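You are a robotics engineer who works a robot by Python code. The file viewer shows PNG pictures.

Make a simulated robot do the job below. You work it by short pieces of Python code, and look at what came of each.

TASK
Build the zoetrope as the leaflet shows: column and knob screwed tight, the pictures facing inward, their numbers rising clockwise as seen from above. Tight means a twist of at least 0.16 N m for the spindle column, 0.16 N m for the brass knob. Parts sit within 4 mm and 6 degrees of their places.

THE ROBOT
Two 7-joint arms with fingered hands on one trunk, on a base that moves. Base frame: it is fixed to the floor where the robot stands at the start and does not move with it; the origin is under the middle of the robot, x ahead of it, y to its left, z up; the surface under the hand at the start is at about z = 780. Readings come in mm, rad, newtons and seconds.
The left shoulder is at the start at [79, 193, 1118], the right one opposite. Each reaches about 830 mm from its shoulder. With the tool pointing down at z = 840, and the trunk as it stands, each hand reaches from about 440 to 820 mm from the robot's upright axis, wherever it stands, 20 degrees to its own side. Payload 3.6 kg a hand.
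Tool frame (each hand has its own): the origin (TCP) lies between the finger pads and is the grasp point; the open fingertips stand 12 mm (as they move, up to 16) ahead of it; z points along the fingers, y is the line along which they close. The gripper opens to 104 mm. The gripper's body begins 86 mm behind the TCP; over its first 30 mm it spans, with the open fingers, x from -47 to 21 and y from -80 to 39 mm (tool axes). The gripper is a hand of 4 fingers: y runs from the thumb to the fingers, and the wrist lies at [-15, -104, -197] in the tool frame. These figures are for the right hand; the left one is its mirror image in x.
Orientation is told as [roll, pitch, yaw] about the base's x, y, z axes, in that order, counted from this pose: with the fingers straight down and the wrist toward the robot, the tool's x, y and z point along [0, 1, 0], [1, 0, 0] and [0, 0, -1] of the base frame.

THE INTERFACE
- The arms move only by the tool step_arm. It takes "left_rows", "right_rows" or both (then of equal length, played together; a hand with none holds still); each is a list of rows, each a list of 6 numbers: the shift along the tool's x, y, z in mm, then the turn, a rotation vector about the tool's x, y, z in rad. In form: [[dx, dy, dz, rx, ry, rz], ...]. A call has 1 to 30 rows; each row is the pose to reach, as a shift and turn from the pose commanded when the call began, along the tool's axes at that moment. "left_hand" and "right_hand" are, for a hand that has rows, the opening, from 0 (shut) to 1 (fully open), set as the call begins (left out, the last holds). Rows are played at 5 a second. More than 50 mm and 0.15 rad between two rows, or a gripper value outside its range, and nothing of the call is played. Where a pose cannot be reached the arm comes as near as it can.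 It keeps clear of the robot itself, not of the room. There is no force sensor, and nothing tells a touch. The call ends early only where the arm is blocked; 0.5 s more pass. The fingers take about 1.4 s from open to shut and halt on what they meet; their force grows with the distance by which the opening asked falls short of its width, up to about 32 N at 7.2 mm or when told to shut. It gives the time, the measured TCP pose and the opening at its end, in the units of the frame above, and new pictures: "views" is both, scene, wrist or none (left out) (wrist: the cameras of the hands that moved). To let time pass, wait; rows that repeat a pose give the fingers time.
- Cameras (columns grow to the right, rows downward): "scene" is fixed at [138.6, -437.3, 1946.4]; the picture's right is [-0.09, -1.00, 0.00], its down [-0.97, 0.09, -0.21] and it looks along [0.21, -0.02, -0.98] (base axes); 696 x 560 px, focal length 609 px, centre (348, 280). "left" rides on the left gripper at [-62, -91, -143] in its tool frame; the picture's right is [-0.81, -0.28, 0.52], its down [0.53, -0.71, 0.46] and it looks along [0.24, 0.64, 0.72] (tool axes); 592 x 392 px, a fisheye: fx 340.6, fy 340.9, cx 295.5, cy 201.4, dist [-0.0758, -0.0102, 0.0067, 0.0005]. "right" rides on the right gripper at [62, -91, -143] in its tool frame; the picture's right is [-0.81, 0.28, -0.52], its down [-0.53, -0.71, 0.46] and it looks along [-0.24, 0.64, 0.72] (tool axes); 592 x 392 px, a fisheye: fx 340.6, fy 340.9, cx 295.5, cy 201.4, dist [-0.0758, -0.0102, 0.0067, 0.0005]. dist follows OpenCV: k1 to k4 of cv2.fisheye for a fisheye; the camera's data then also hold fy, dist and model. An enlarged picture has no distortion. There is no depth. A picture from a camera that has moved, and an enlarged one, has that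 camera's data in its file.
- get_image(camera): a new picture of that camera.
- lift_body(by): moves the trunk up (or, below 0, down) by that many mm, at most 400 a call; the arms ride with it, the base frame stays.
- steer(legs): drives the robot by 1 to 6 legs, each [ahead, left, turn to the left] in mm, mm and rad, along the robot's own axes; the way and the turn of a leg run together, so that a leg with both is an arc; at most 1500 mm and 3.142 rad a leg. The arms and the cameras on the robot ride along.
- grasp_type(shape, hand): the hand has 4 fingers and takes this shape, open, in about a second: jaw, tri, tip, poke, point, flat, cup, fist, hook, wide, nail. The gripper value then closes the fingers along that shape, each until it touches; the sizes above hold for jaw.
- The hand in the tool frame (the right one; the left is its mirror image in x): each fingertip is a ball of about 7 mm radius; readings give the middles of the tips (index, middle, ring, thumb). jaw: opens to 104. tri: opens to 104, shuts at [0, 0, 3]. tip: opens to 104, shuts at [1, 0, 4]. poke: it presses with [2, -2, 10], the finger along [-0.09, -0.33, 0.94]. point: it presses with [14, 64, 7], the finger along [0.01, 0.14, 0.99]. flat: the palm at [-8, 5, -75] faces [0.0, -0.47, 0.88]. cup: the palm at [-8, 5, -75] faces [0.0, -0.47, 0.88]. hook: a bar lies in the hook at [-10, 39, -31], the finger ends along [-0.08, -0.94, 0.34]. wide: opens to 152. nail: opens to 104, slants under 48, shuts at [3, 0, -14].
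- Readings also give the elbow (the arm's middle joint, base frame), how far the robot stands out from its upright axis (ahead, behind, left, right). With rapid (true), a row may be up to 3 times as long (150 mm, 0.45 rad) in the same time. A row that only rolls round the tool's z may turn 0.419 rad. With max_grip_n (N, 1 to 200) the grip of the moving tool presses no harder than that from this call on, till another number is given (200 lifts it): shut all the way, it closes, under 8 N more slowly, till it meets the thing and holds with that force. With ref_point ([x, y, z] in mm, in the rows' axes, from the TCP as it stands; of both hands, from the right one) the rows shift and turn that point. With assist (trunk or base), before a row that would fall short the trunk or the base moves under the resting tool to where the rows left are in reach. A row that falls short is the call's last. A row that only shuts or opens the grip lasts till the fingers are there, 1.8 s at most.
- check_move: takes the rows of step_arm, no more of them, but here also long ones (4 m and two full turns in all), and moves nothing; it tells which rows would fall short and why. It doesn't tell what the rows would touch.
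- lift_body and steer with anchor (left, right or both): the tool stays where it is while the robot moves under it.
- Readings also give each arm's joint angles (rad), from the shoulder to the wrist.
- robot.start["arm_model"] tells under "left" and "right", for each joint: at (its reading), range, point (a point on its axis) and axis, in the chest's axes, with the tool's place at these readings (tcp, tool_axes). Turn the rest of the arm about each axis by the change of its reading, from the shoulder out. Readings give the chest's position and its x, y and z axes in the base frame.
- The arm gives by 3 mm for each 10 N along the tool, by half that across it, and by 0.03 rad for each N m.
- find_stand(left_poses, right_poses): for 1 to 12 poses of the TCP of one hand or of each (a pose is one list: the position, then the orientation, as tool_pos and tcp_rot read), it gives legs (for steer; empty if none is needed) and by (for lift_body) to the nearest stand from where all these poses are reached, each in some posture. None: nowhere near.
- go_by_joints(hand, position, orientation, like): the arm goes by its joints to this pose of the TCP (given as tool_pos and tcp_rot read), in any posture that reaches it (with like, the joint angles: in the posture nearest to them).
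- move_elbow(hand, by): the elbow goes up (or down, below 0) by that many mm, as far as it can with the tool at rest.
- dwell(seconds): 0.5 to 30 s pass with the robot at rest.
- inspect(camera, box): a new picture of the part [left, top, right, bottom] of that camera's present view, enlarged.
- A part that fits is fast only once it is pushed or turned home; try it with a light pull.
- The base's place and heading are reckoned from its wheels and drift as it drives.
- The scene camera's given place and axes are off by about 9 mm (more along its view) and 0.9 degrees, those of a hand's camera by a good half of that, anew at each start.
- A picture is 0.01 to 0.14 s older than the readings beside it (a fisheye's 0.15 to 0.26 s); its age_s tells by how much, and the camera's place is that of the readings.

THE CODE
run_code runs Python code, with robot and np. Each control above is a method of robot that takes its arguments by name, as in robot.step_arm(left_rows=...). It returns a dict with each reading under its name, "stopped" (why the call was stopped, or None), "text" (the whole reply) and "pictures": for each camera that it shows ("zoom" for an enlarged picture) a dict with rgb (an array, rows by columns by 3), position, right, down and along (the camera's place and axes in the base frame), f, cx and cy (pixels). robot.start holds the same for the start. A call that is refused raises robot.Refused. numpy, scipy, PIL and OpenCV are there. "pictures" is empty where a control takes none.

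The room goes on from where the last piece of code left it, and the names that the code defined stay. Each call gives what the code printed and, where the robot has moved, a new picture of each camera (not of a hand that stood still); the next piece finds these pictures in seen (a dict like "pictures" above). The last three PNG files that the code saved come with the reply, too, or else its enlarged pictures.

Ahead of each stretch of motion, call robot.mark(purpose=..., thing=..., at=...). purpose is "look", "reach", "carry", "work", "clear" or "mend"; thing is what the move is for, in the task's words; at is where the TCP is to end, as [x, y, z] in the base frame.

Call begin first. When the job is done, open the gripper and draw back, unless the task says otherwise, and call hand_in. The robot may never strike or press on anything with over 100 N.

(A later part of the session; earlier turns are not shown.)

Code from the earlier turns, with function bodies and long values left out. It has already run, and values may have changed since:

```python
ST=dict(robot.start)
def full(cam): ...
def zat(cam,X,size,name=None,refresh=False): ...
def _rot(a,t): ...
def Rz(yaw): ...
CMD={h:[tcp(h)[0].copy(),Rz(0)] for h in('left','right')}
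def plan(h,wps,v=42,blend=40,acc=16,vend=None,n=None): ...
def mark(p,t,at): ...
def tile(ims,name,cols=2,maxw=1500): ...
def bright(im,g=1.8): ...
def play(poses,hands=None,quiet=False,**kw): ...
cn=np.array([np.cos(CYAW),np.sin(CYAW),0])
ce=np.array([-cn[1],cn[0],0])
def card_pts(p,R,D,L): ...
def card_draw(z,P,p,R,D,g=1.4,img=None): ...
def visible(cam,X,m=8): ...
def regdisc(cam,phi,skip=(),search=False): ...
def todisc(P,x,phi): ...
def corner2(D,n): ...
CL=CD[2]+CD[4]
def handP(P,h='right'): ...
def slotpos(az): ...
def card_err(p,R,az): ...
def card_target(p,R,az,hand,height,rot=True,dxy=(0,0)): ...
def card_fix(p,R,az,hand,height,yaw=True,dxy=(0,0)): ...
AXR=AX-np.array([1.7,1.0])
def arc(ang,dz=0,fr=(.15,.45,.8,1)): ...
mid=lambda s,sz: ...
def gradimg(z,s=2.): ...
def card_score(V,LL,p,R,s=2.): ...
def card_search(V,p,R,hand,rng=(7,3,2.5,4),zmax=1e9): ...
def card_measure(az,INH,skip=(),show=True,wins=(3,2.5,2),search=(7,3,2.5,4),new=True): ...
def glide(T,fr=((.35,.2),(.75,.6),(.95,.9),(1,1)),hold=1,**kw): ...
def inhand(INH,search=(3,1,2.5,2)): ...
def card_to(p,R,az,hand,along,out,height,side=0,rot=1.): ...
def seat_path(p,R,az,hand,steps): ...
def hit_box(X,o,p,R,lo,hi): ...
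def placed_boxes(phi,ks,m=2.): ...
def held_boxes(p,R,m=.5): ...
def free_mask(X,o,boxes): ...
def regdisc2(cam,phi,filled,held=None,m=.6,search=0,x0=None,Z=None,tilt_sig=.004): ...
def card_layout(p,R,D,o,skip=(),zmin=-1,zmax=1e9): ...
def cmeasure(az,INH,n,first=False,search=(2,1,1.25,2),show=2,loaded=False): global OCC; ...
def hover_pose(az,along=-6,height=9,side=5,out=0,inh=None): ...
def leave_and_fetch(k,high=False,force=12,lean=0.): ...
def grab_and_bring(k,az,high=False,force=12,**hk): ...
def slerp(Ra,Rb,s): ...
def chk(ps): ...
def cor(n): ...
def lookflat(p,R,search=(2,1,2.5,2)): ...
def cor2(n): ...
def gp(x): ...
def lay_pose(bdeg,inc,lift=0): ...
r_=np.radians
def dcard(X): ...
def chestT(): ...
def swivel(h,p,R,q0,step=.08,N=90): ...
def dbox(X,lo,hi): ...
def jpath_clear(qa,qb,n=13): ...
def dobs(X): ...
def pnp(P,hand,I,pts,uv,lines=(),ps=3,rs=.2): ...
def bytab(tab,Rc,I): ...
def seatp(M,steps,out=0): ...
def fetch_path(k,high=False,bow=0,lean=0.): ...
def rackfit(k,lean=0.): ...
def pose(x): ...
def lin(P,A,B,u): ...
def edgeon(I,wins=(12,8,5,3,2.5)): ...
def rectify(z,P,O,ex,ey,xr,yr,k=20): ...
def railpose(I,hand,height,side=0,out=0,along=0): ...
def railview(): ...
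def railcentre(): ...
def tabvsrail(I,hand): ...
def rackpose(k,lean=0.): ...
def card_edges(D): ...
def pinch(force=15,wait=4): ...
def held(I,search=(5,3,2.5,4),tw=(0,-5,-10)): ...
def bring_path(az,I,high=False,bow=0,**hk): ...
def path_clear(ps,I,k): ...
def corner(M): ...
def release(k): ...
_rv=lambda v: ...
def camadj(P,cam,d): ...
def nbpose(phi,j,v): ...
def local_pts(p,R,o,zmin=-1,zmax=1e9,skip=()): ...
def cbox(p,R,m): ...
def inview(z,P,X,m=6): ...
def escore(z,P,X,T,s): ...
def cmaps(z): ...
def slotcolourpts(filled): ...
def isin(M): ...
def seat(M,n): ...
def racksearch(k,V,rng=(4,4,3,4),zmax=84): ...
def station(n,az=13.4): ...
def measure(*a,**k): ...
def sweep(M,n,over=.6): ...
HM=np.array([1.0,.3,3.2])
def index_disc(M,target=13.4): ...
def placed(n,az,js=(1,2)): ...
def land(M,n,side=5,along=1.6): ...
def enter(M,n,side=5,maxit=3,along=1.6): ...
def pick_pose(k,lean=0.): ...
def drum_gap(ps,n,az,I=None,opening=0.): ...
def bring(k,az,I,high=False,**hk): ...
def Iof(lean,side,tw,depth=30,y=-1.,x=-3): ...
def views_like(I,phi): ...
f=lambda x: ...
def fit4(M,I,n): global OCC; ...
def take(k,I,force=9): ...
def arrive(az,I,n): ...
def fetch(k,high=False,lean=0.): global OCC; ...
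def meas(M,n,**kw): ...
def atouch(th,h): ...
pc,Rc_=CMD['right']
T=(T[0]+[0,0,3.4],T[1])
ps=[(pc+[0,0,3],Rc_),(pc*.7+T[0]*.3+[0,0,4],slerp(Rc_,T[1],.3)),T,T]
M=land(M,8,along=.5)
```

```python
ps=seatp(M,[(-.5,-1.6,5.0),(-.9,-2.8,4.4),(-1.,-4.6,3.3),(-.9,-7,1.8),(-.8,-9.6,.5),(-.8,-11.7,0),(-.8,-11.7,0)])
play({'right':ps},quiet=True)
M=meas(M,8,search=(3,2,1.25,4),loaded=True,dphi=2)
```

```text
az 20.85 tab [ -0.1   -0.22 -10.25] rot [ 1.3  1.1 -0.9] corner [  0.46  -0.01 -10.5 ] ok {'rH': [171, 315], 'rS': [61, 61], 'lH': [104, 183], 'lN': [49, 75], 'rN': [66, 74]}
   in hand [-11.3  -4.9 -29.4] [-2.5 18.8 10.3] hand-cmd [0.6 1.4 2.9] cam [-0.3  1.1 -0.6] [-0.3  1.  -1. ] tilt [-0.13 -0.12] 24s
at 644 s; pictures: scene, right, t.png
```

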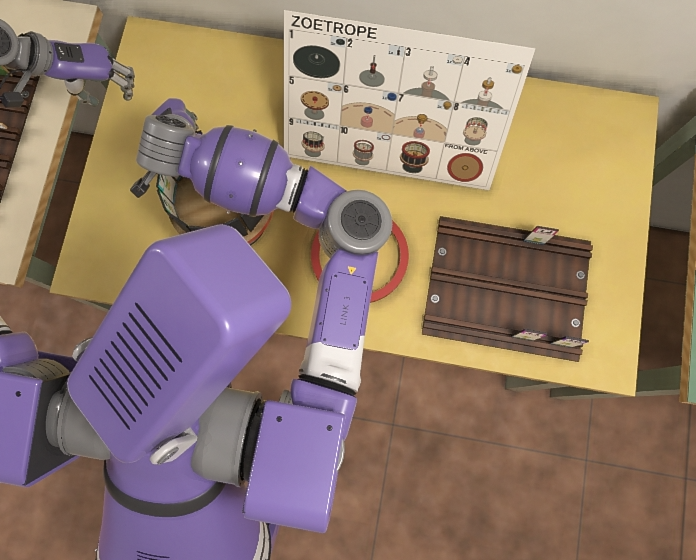

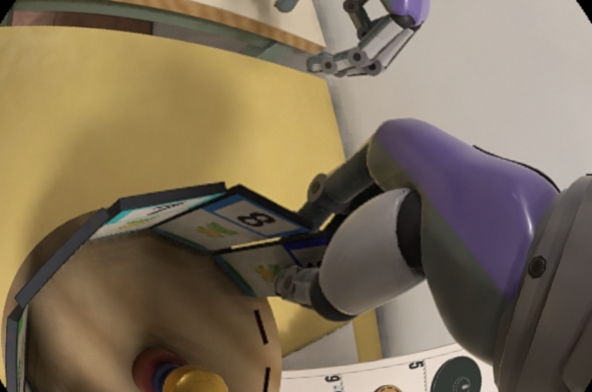

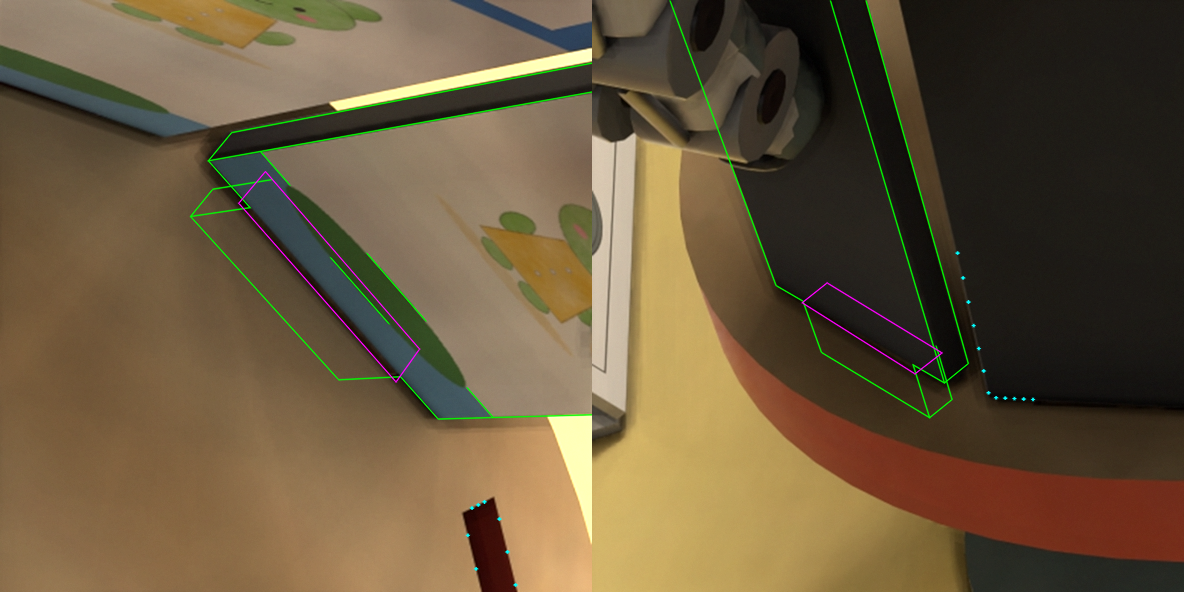

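```python
def index_path(M,target=13.4):
    off=M['hand'][0]-CMD['right'][0]-HM;a1=np.radians(target+30);ps=[]
    for i,s in enumerate((.06,.22,.45,.68,.87,.97,1)):
        w=min(1,(i+1)/3);az=M['az']+(a1-M['az'])*s;Zr=_rot((0,0,1),az-M['az'])
        pn,Rn=card_to(M['p'],M['R'],az,M['hand'],0,0,-10.6);pa=Zr@(CMD['right'][0]-np.r_[AXR,0])+np.r_[AXR,0]
        ps.append((pa*(1-w)+(pn+off)*w,slerp(Zr@CMD['right'][1],Rn,w)))
    return ps+[ps[-1]]
ps=index_path(M);print(chk(ps));print(ps[-1]);print(drum_gap(ps[-1:],8,r_(43.4),None,opening=13))
```

```text
every row is in reach
(array([ 597.37, -146.95,  952.84]), array([[-0.77,  0.6 ,  0.21],
       [ 0.55,  0.8 , -0.24],
       [-0.31, -0.07, -0.95]]))
(np.float64(13.8), 'row 1 of 1, neighbour 1')
at 644 s; pictures: scene
```

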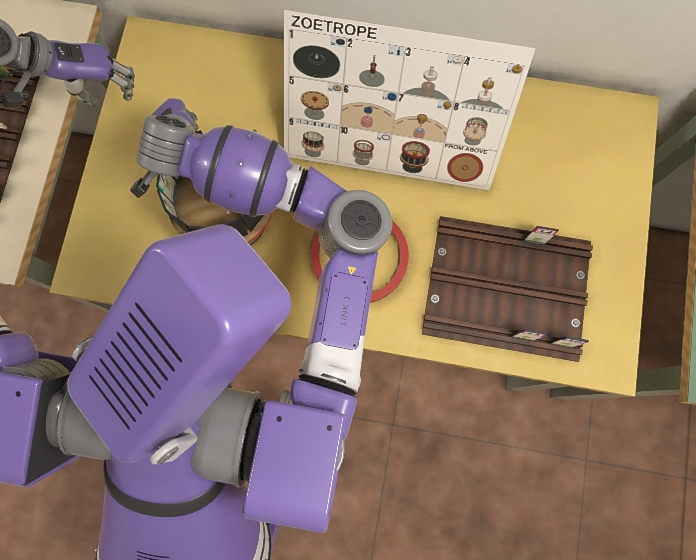

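```python
index_disc(M);release(9)
I=fetch(10,high=True);AZ=station(9);placed(9,AZ)
tile([rackpose.im,station.im]+placed.ims[:1])
```

```text
gap to standing cards (np.float64(7.4), 'row 2 of 23, neighbour 1')
elbow [-90.0, -609.6, 1112.6] rows 23
card 10 off [ 2.2 -3.2 -0. ] rot [-0.34  0.01  0.34] (np.int64(168), 179, 249) in hand [  0.35   1.59 -28.46] [5.81 0.3  1.08]
disc [ 535.59 -206.08  897.79] [ 0.18  0.04 14.19] (40, 40)
standing cards (lean, side, along, down) {1: array([-4.2,  0.1,  0.2, -0.3]), 2: array([-1.1,  0. , -0.1,  0. ])}
Traceback (most recent call last):
  File "code336", line 3, in <module>
    tile([rackpose.im,station.im]+placed.ims[:1])
    ~~~~^^^^^^^^^^^^^^^^^^^^^^^^^^^^^^^^^^^^^^^^^
TypeError: tile() missing 1 required positional argument: 'name'
at 652 s; pictures: scene, right, 2977_zoom.png, 2979_zoom.png, 2980_zoom.png
```

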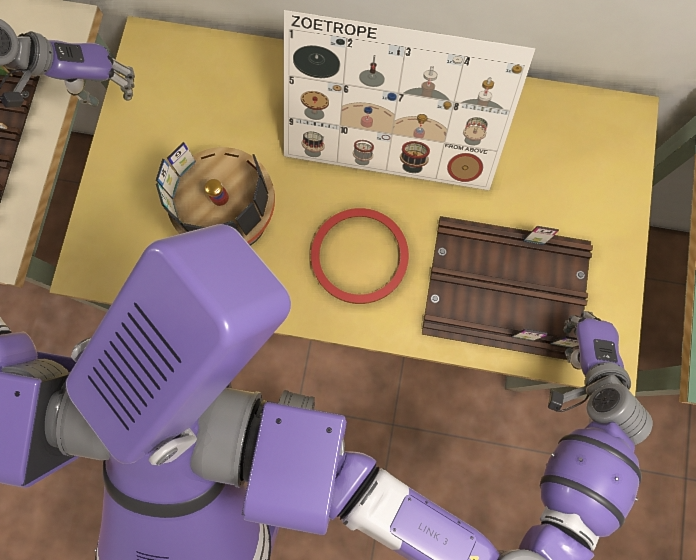

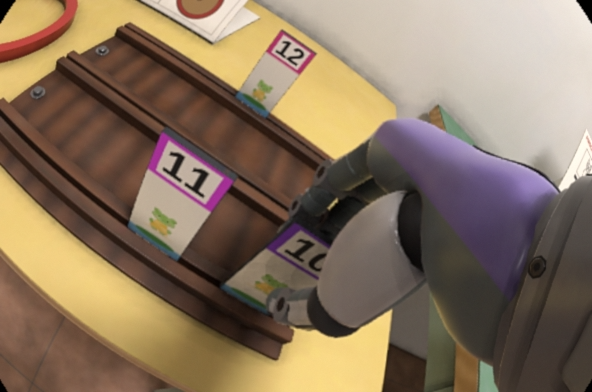

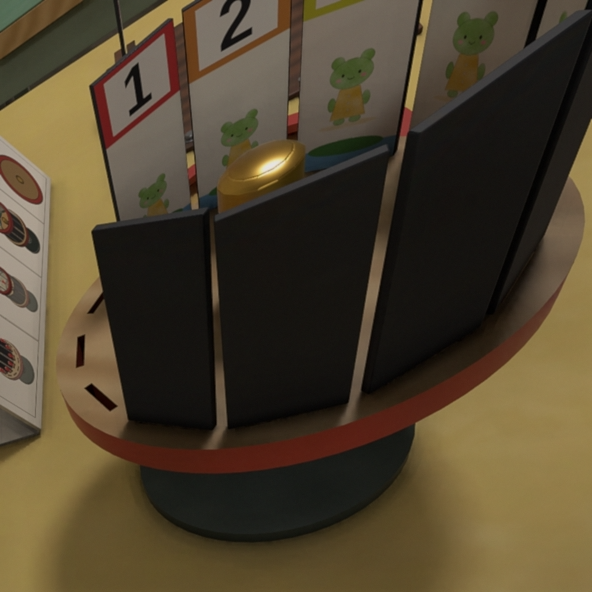

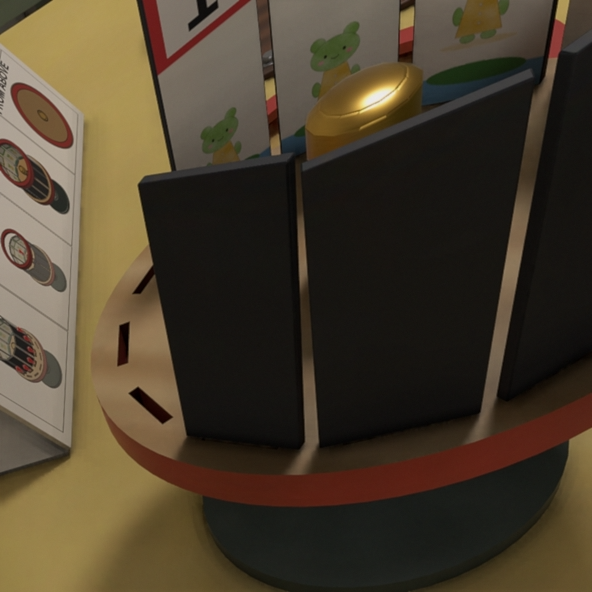

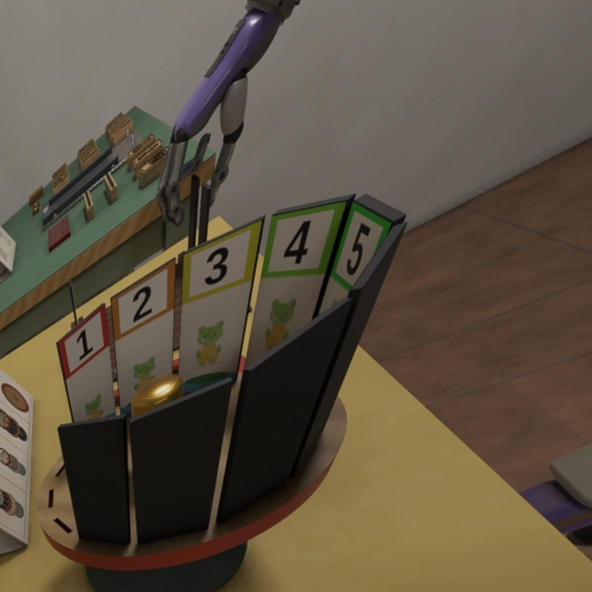

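```python
full('scene');z=zat('scene',np.r_[AXR,940],260)
tile([placed.ims[0],bright(z['rgb'],1.2)],'t.png')
```

```text
at 652 s; pictures: t.png.png
```

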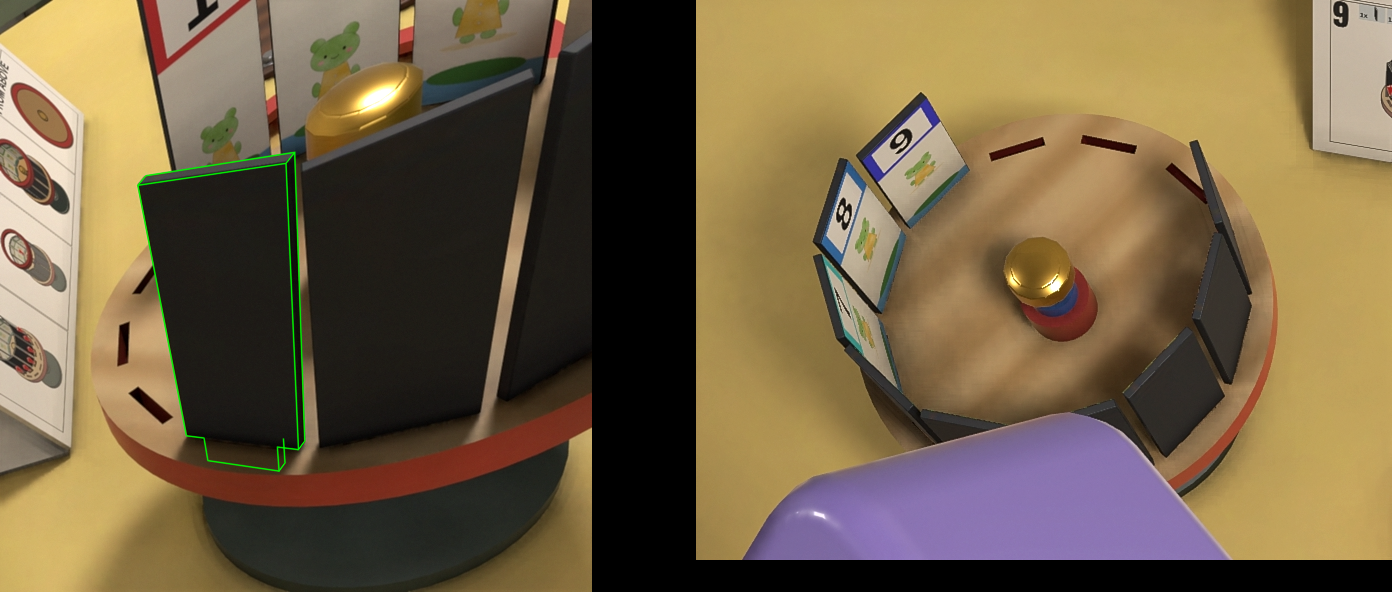

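```python
INH=take(10,I)
ps=bring_path(AZ,INH,False,0,along=0,height=6.5,side=5);print(chk(ps),path_clear(ps,INH,10),drum_gap(ps[:-4],9,AZ,INH),drum_gap(ps,9,AZ,INH))
ps=bring_path(AZ,INH,True,0,along=0,height=6.5,side=5);print(chk(ps),path_clear(ps,INH,10),drum_gap(ps[:-4],9,AZ,INH),drum_gap(ps,9,AZ,INH))
```

```text
closed  [[8.6, 6.2, 3.8], [-9.3, 5.6, 3.6], [-24.3, -7.7, -56.7], [0.0, -8.5, 2.0]]
settled [[8.6, 6.2, 3.8], [-9.3, 5.6, 3.6], [-25.0, -7.0, -62.4], [0.0, -8.5, 2.0]]
lifted  [[8.6, 6.2, 3.8], [-9.3, 5.6, 3.6], [-24.8, -3.2, -65.7], [0.0, -8.5, 2.0]]
in hand [ -0.07   1.02 -29.39] [5.06 0.3  1.82] (np.int64(183), 195, 290)
every row is in reach 30.81211547826109 (np.float64(4.6), 'row 19 of 21, neighbour 9') (np.float64(4.4), 'row 24 of 25, neighbour 1')
every row is in reach 31.9423609692919 (np.float64(5.5), 'row 23 of 23, neighbour 1') (np.float64(4.4), 'row 26 of 27, neighbour 1')
at 655 s; pictures: scene, right, 2988_zoom.png
```

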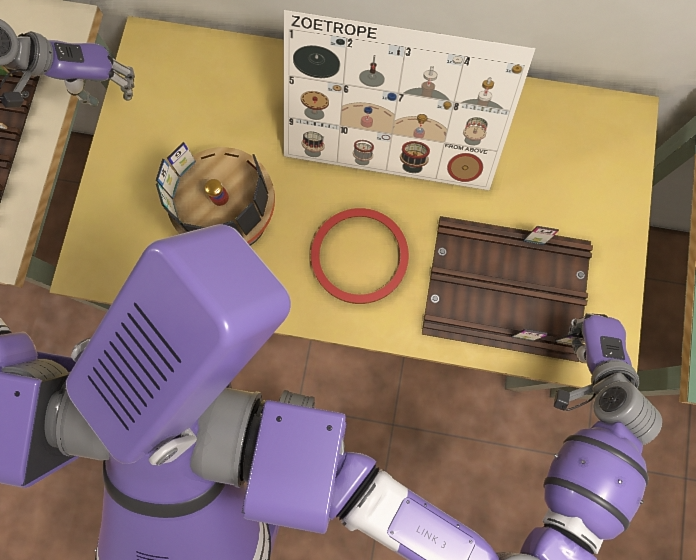

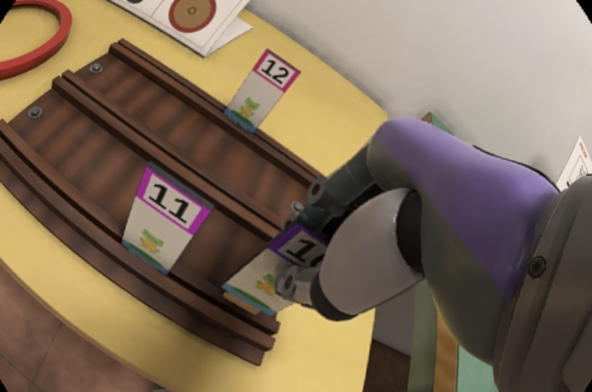

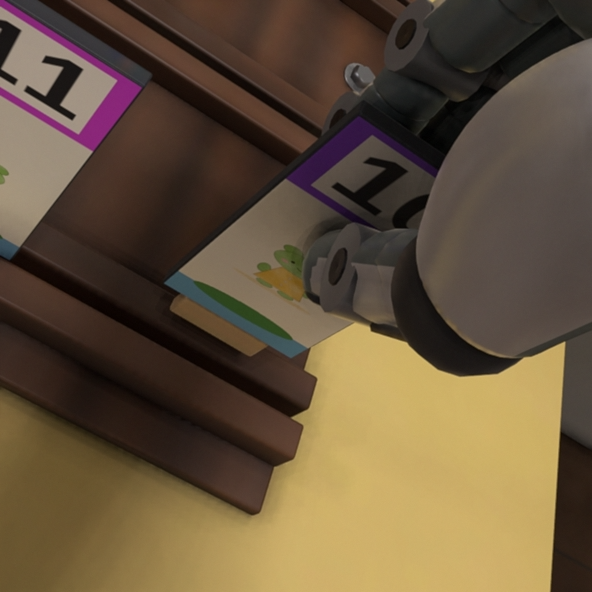

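```python
def bring_path(az,I,high=False,bow=0,back=3,outw=0,**hk):
    pk,Rk=CMD['right'];ph,Rh=hover_pose(az,inh=I,**hk);Rn=Rz(az);drop=CL+I[0][2];zt=886+32+drop;top=np.r_[pk[:2],zt]
    via=[(np.r_[(top*.7+ph*.3+cn*bow-ce*bow*.3)[:2],zt+40 if high else zt+4],slerp(Rk,Rh,.3))] if bow else []
    if high:
        zh=988+24+drop;wps=[(top+[0,0,12],Rk)]+via+[(np.r_[(ph*.62+pk*.38)[:2],zh],slerp(Rk,Rh,.62)),(np.r_[(ph-Rn[:,0]*back+Rn[:,1]*outw)[:2],zh+2],Rh),(ph,Rh)];bl=[26]+[60]*len(via)+[40,20]
    else: wps=[(top,Rk)]+via+[(ph-Rn[:,0]*55+[0,0,18],Rh),(ph,Rh)];bl=[26]+[60]*len(via)+[25]
    ps=plan('right',wps,v=44,acc=12,blend=bl,vend=3);return ps+[ps[-1]]
bring(10,AZ,INH,high=True,back=14,along=-.5,height=6.5,side=5)
M=arrive(AZ,INH,9)
```

```text
bow 0 rows 27 gap to rack cards 32.0 to standing cards (np.float64(10.1), 'row 23 of 23, neighbour 1') (np.float64(4.9), 'row 27 of 27, neighbour 1')
[[8.6, 6.2, 3.8], [-8.8, 5.7, 3.9], [-24.8, -3.2, -65.7], [0.0, -7.6, 2.4]] [374.8, -499.2, 1069.0]
az 14.14 tab [-1.53  0.92  8.08] rot [ 0.3  5.7 -1.2] corner [-0.91  1.2   6.8 ] ok {'rH': [234, 388], 'rS': [58, 58], 'lH': [164, 212], 'lS': [20, 20], 'lN': [46, 63], 'rN': [121, 147]}
   in hand [ -1.1   1.1 -29.3] [5.  1.2 1.3] hand-cmd [ 3.  -0.1  4.2] cam [1.5 1.3 0.5] [1.3 1.1 0.8] tilt [-0.06 -0.08] 26s
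at 661 s; pictures: scene, right, t.png
```

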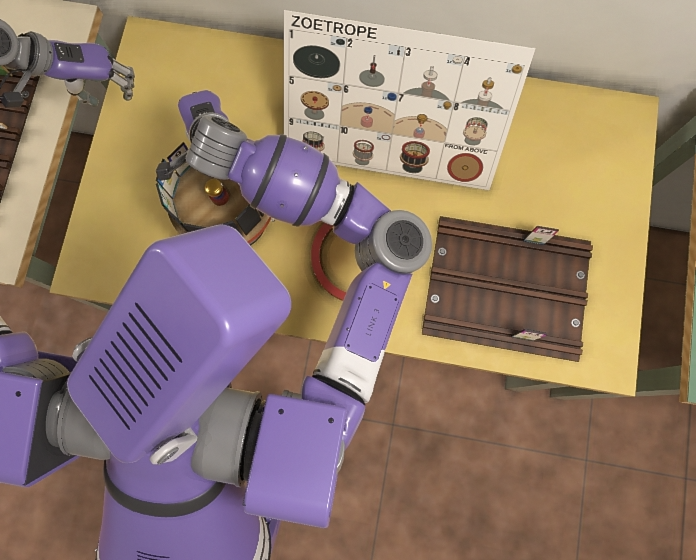

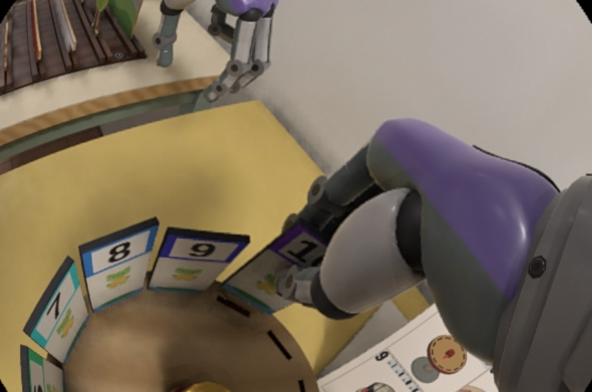

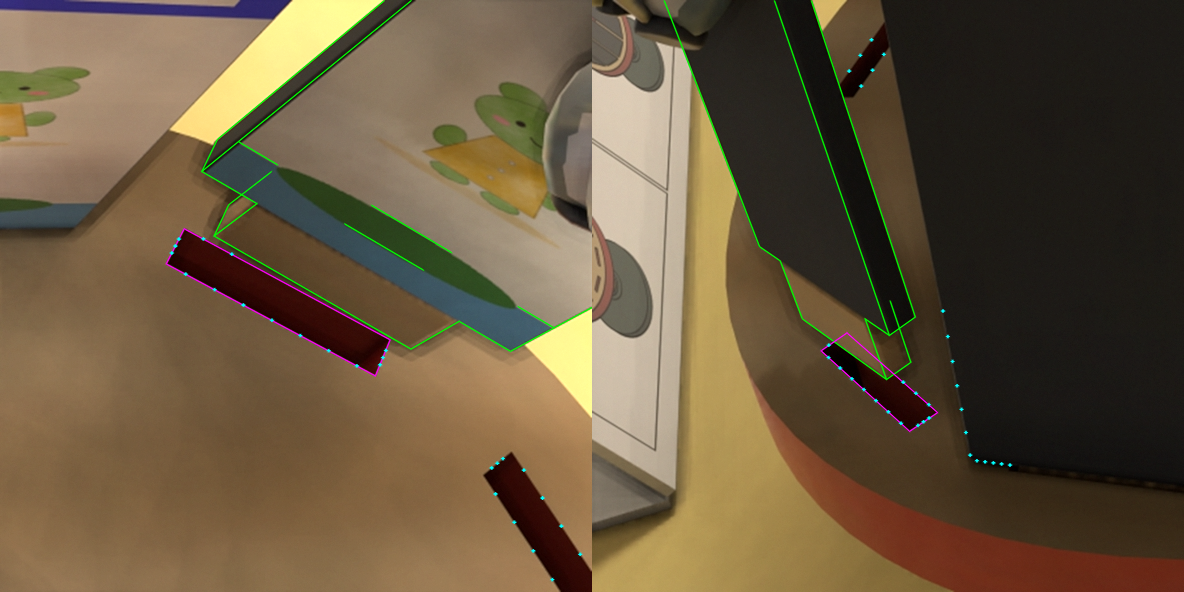

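```python
mark('work','card 10',CMD['right'][0]-[0,0,18])
M=land(M,9,along=.7);print(corner(M),isin(M))
```

```text
az 14.11 tab [ 1.6  -0.51  1.08] rot [-0.   5.   0.1] corner [ 2.2  -0.53 -0.05] ok {'rH': [223, 385], 'rS': [31, 34], 'lH': [202, 259], 'lS': [11, 13], 'lN': [37, 63], 'rN': [122, 140]}
   in hand [ -1.3   1.2 -29.1] [5.  1.2 1.3] hand-cmd [2.1 0.7 5.1] cam [0.3 0.3 1.3] [0.1 0.3 1.8] tilt [-0.03 -0.03] 25s
[ 2.2  -0.53 -0.05] False
at 662 s; pictures: scene, right, t.png
```

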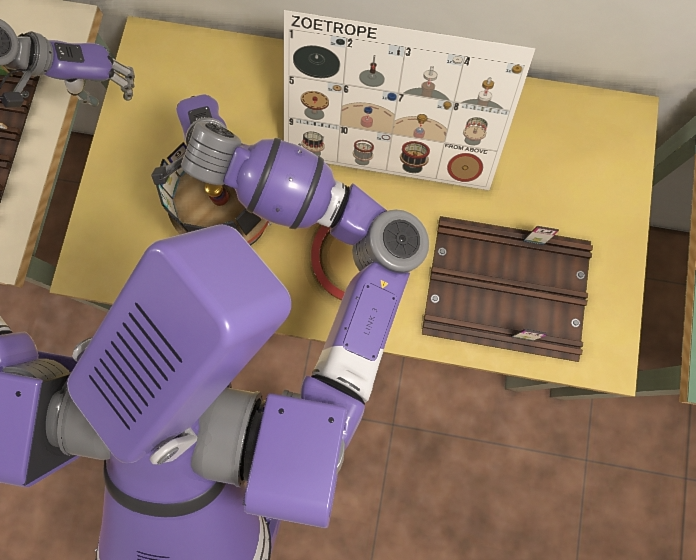

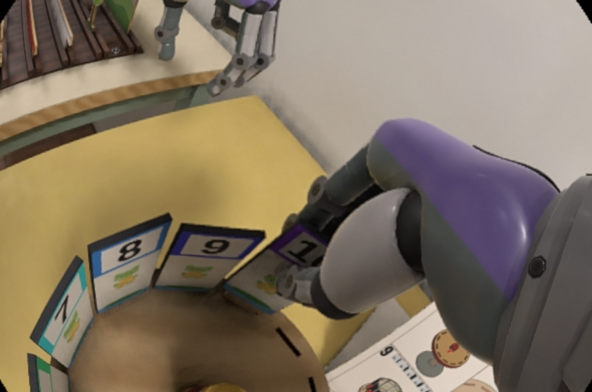

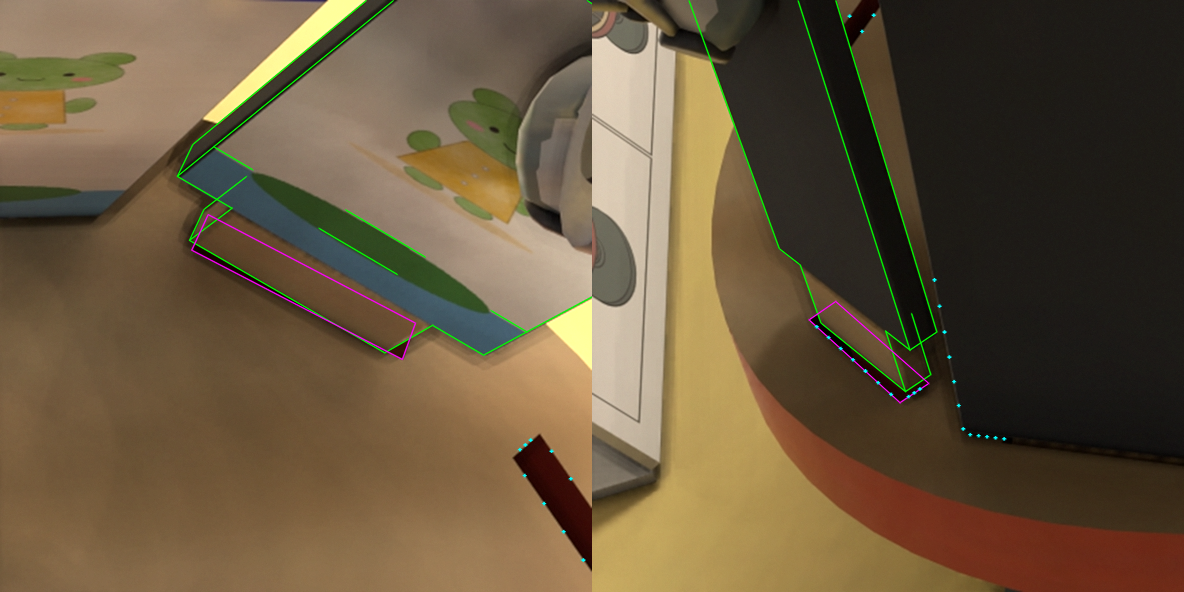

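```python
def sweep(M,n,over=.6,room=1.3):
    c=corner(M);pc,Rc_=CMD['right'];Rn=Rz(M['az']);dr=-(c[1]+np.sign(c[1])*over);da=room-c[0] if abs(room-c[0])>.35 else 0.
    dz=-max(c[2]+.35,0)-.9
    ps=[(pc+Rn@[da*s,dr*s,0]+[0,0,dz*sz],Rc_) for s,sz in((.15,.5),(.45,.7),(.75,.9),(1,1.1))]
    play({'right':ps},quiet=True);return meas(M,n)
M=sweep(M,9);print(corner(M),isin(M))
```

```text
az 15.26 tab [ 1.91 -0.32 -1.03] rot [-1.4  7.4  0.3] corner [ 2.57 -0.37 -2.69] ok {'rH': [204, 352], 'rS': [36, 36], 'lH': [164, 227], 'lS': [8, 8], 'lN': [46, 63], 'rN': [123, 140]}
   in hand [ -2.7   0.7 -29.2] [4.1 3.6 0.5] hand-cmd [-0.3  0.3  3.9] cam [-1.1  0.2  2. ] [-1.   0.3  1.3] tilt [ 0.05 -0.1 ] 24s
[ 2.57 -0.37 -2.69] True
at 663 s; pictures: scene, t.png
```

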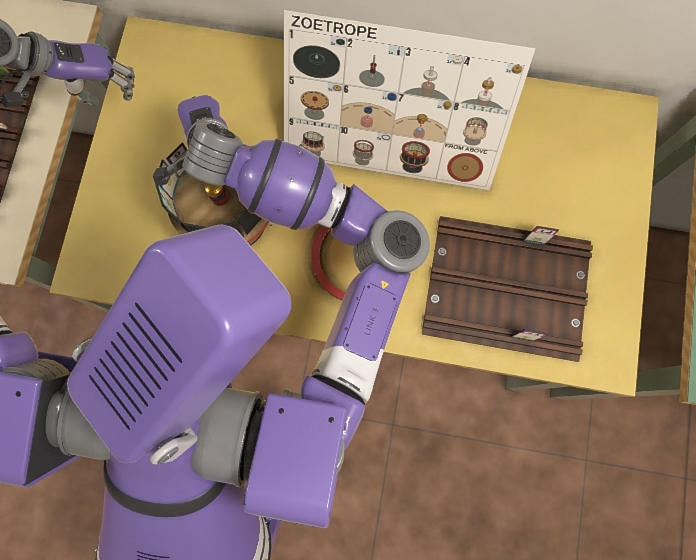

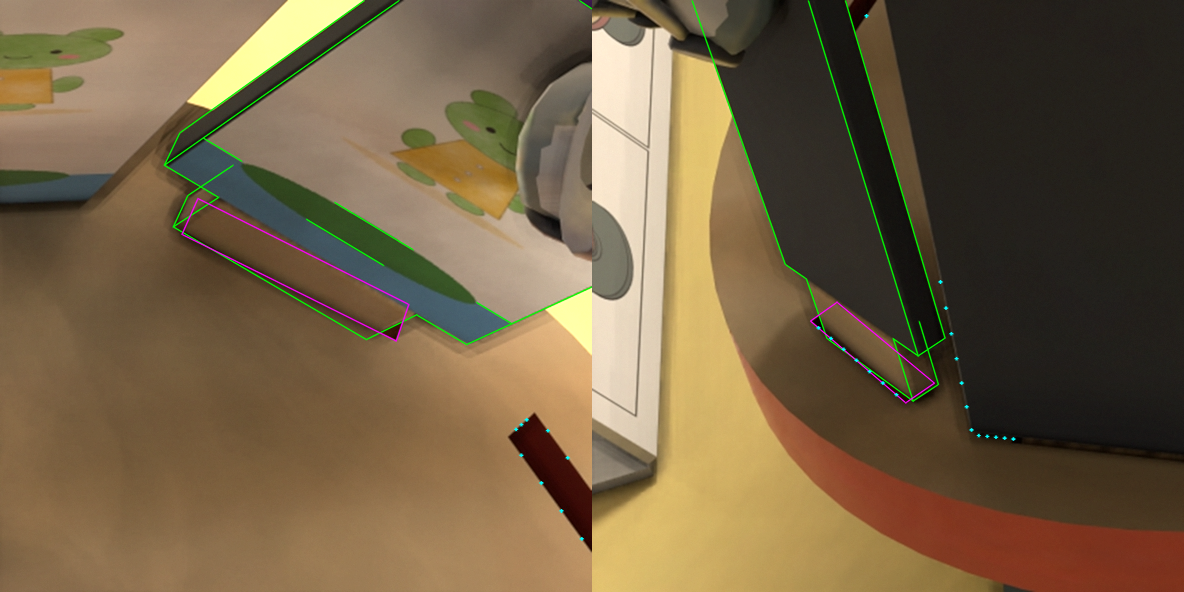

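```python
ps=seatp(M,[(1.5,0.1,7.4),(0,0.2,7.2),(-1.3,0.1,6.8),(-1.6,-.6,6.5)],out=0.)
play({'right':ps},quiet=True);M=meas(M,9);print(corner(M),isin(M))
```

```text
az 14.35 tab [ 0.  -0.  -0.5] rot [ 1.8  6.4 -0.8] corner [ 0.63  0.15 -1.93] ok {'rH': [204, 362], 'rS': [37, 37], 'lH': [171, 234], 'lS': [9, 9], 'lN': [46, 63], 'rN': [122, 143]}
   in hand [ -2.6   1.7 -28.8] [5.5 3.2 0.7] hand-cmd [1.4 1.2 4.3] cam [-0.3  0.7 -0.4] [-0.4  0.6 -0.2] tilt [-0.02  0.04] 22s
[ 0.63  0.15 -1.93] True
at 664 s; pictures: scene, right, t.png
```

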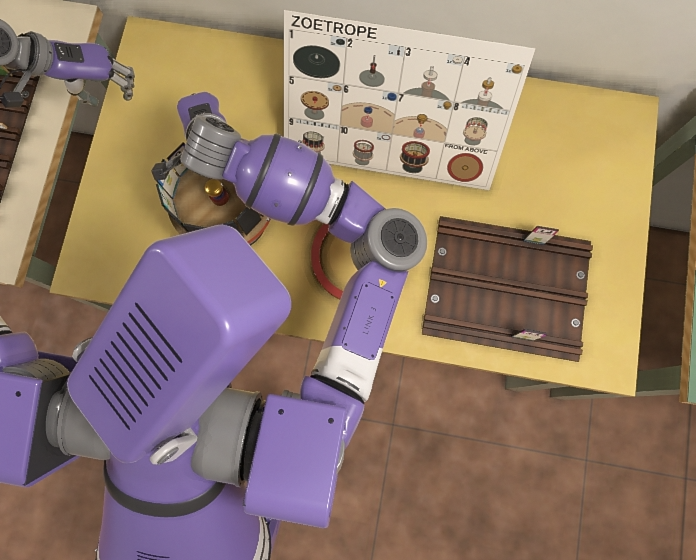

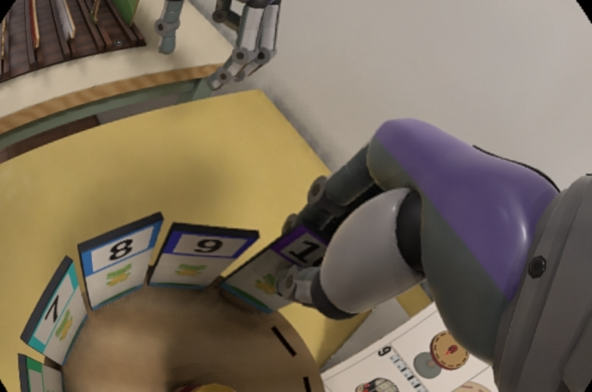

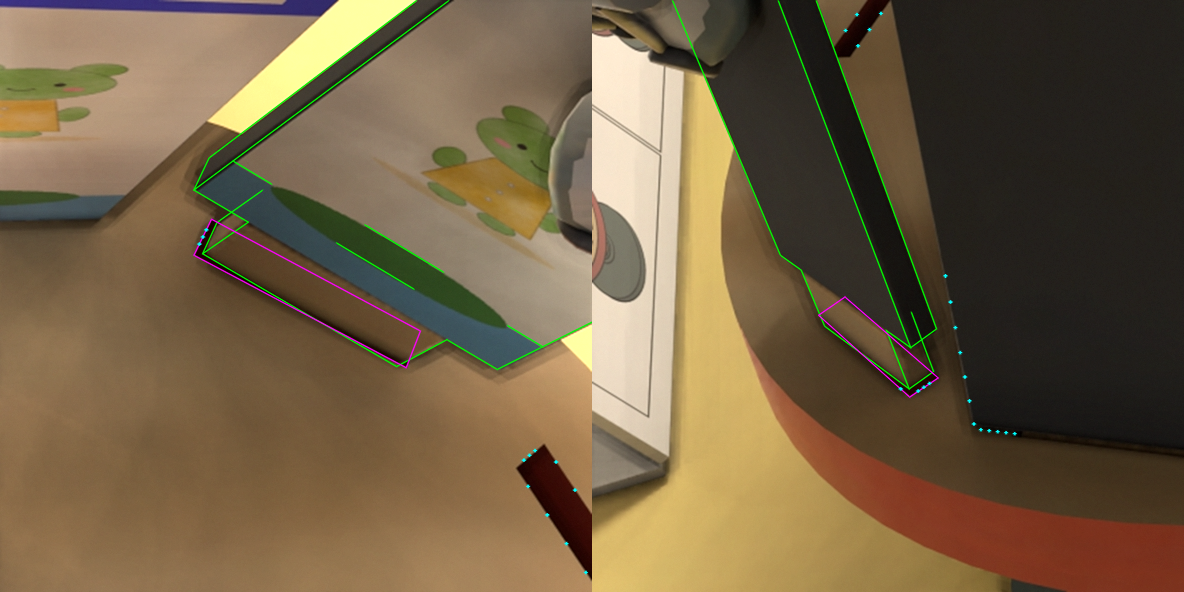

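```python
ps=seatp(M,[(-.5,-1.3,6.0),(-.9,-2.8,5.0),(-1.,-4.6,3.7),(-.9,-7,2.),(-.8,-9.6,.5),(-.8,-11.7,0),(-.8,-11.7,0)])
play({'right':ps},quiet=True)
M=meas(M,9,search=(3,2,1.25,4),loaded=True,dphi=2)
```

```text
az 13.60 tab [ 0.14 -0.45 -9.28] rot [-1.8  1.3 -1.3] corner [ 0.7  -0.15 -9.56] ok {'rH': [186, 318], 'rS': [33, 33], 'lH': [55, 150], 'lS': [6, 7], 'lN': [24, 53], 'rN': [100, 139]}
   in hand [ -2.9   1.4 -28.7] [4.8 3.3 0.5] hand-cmd [-0.9 -0.8  6.8] cam [-0.5 -0.4  1.7] [-0.2 -1.2  1.3] tilt [0.61 0.68] 24s
at 666 s; pictures: scene, right, t.png
```

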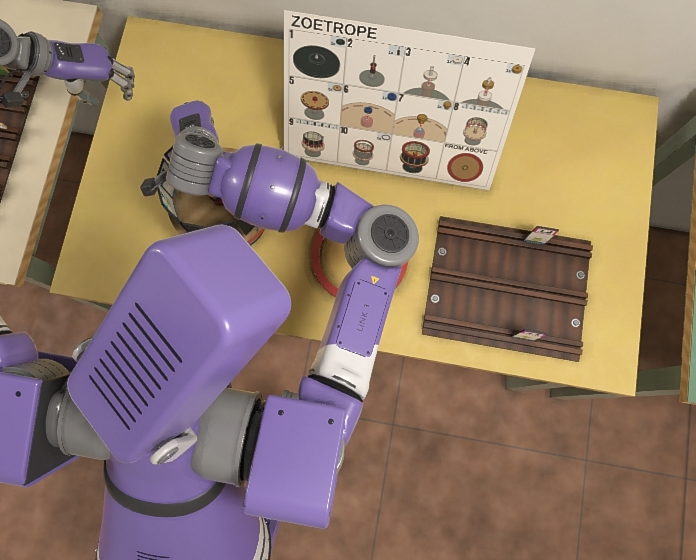

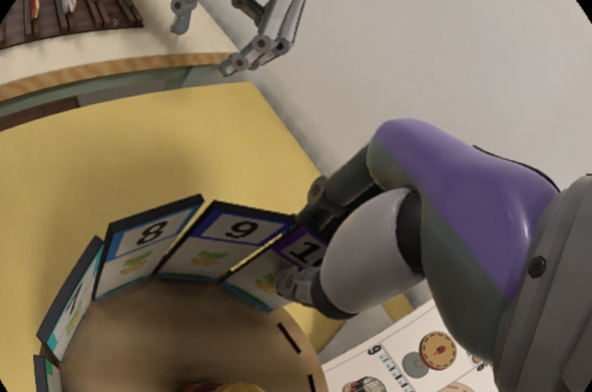

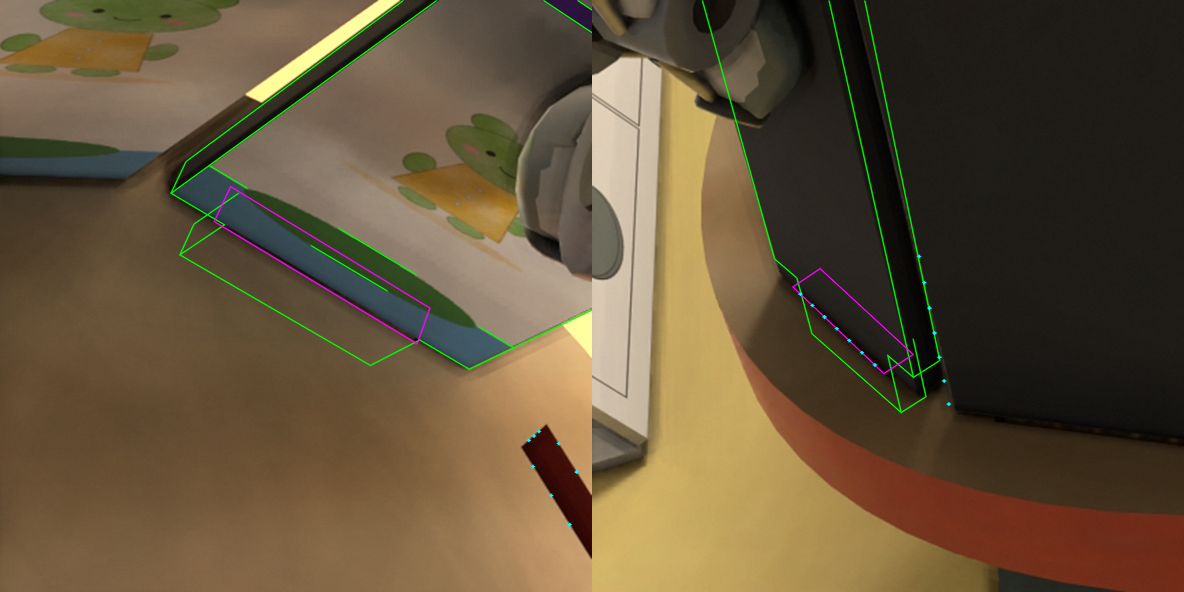

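```python
ps=index_path(M);print(chk(ps),drum_gap(ps[-1:],9,r_(43.4),None,opening=13))
index_disc(M)
AZ=station(10);placed(10,AZ,js=(1,2,3))
tile(placed.ims[:2],'t')
```

```text
every row is in reach (np.float64(15.9), 'row 1 of 1, neighbour 1')
disc [ 535.47 -206.05  897.81] [ 0.01  0.03 12.87] (28, 29)
standing cards (lean, side, along, down) {1: array([-2.4, -1.8, -0. , -0.1]), 2: array([ 0.4, -0.1,  0.1, -0.2]), 3: array([0.3, 0.5, 0. , 0.1])}
at 668 s; pictures: scene, right, t.png
```

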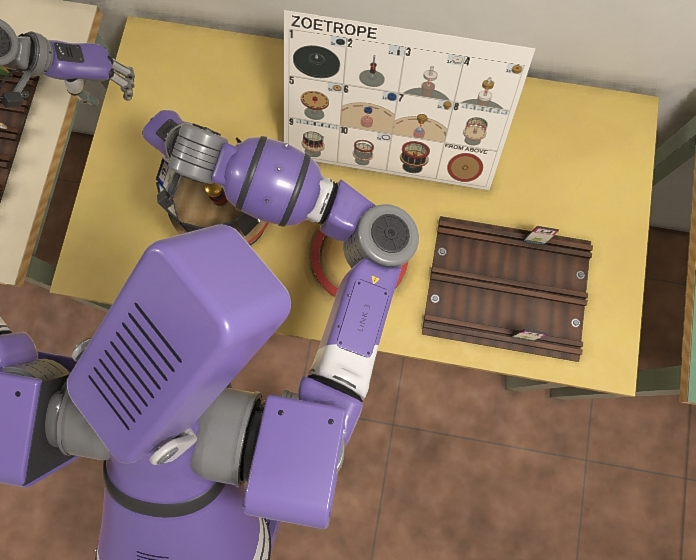

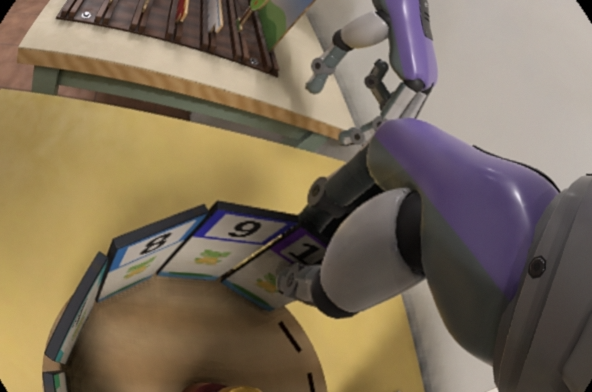

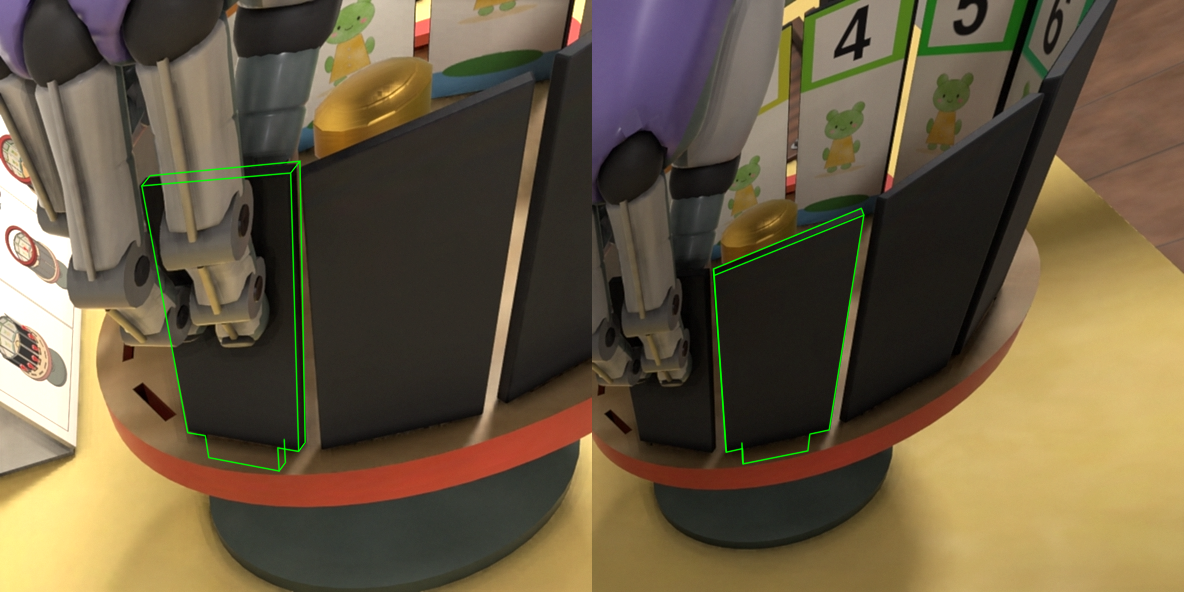

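```python
M2=measure(AZ+r_(30),M['inh'],9,search=(3,2,1.25,3),loaded=True,dphi=1)
```

```text
az 42.82 tab [ 0.2  -0.16 -9.88] rot [-1.2 -1.6  0.1] corner [ 0.76 -0.19 -9.51] ok {'rH': [167, 311], 'rS': [33, 33], 'lH': [116, 187], 'lS': [33, 39], 'lN': [40, 56], 'rN': [94, 114]}
   in hand [ -2.6   0.  -29. ] [2.9 2.9 1. ] hand-cmd [-0.8  0.4  3.6] cam [ 0.2 -0.1 -0.2] [ 0.1 -0.2 -0.4] tilt [0.12 0.  ] 21s
at 668 s; pictures: t.png
```

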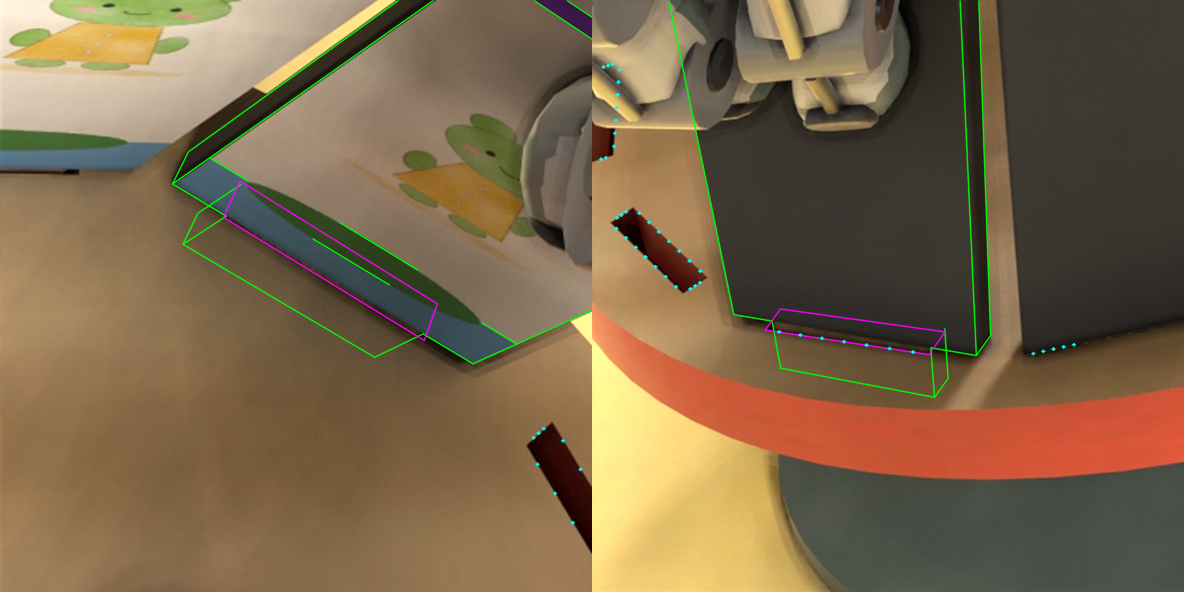

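```python
pc,Rc_=CMD['right'];Rn=Rz(M2['az'])
play({'right':[(pc+Rn@[-.5,1.6,0]-[0,0,.5],Rc_)]},quiet=True)
release(10)
I=fetch(11,high=True);AZ=station(10);placed(10,AZ)
tile([rackpose.im,placed.ims[0]],'t')
```

```text
gap to standing cards (np.float64(8.2), 'row 2 of 22, neighbour 1')
elbow [-103.9, -601.7, 1133.2] rows 22
card 11 off [-0.1 -2.7 -1.2] rot [-0.39 -0.05  0.3 ] (np.int64(174), 182, 249) in hand [ -0.05  -0.92 -24.92] [5.55 0.1  0.99]
disc [ 535.53 -206.09  897.79] [ 0.16  0.03 12.79] (39, 39)
standing cards (lean, side, along, down) {1: array([-0.3,  0.4,  0.1, -0. ]), 2: array([-0.5, -0.2,  0. ,  0. ])}
at 675 s; pictures: scene, right, t.png
```

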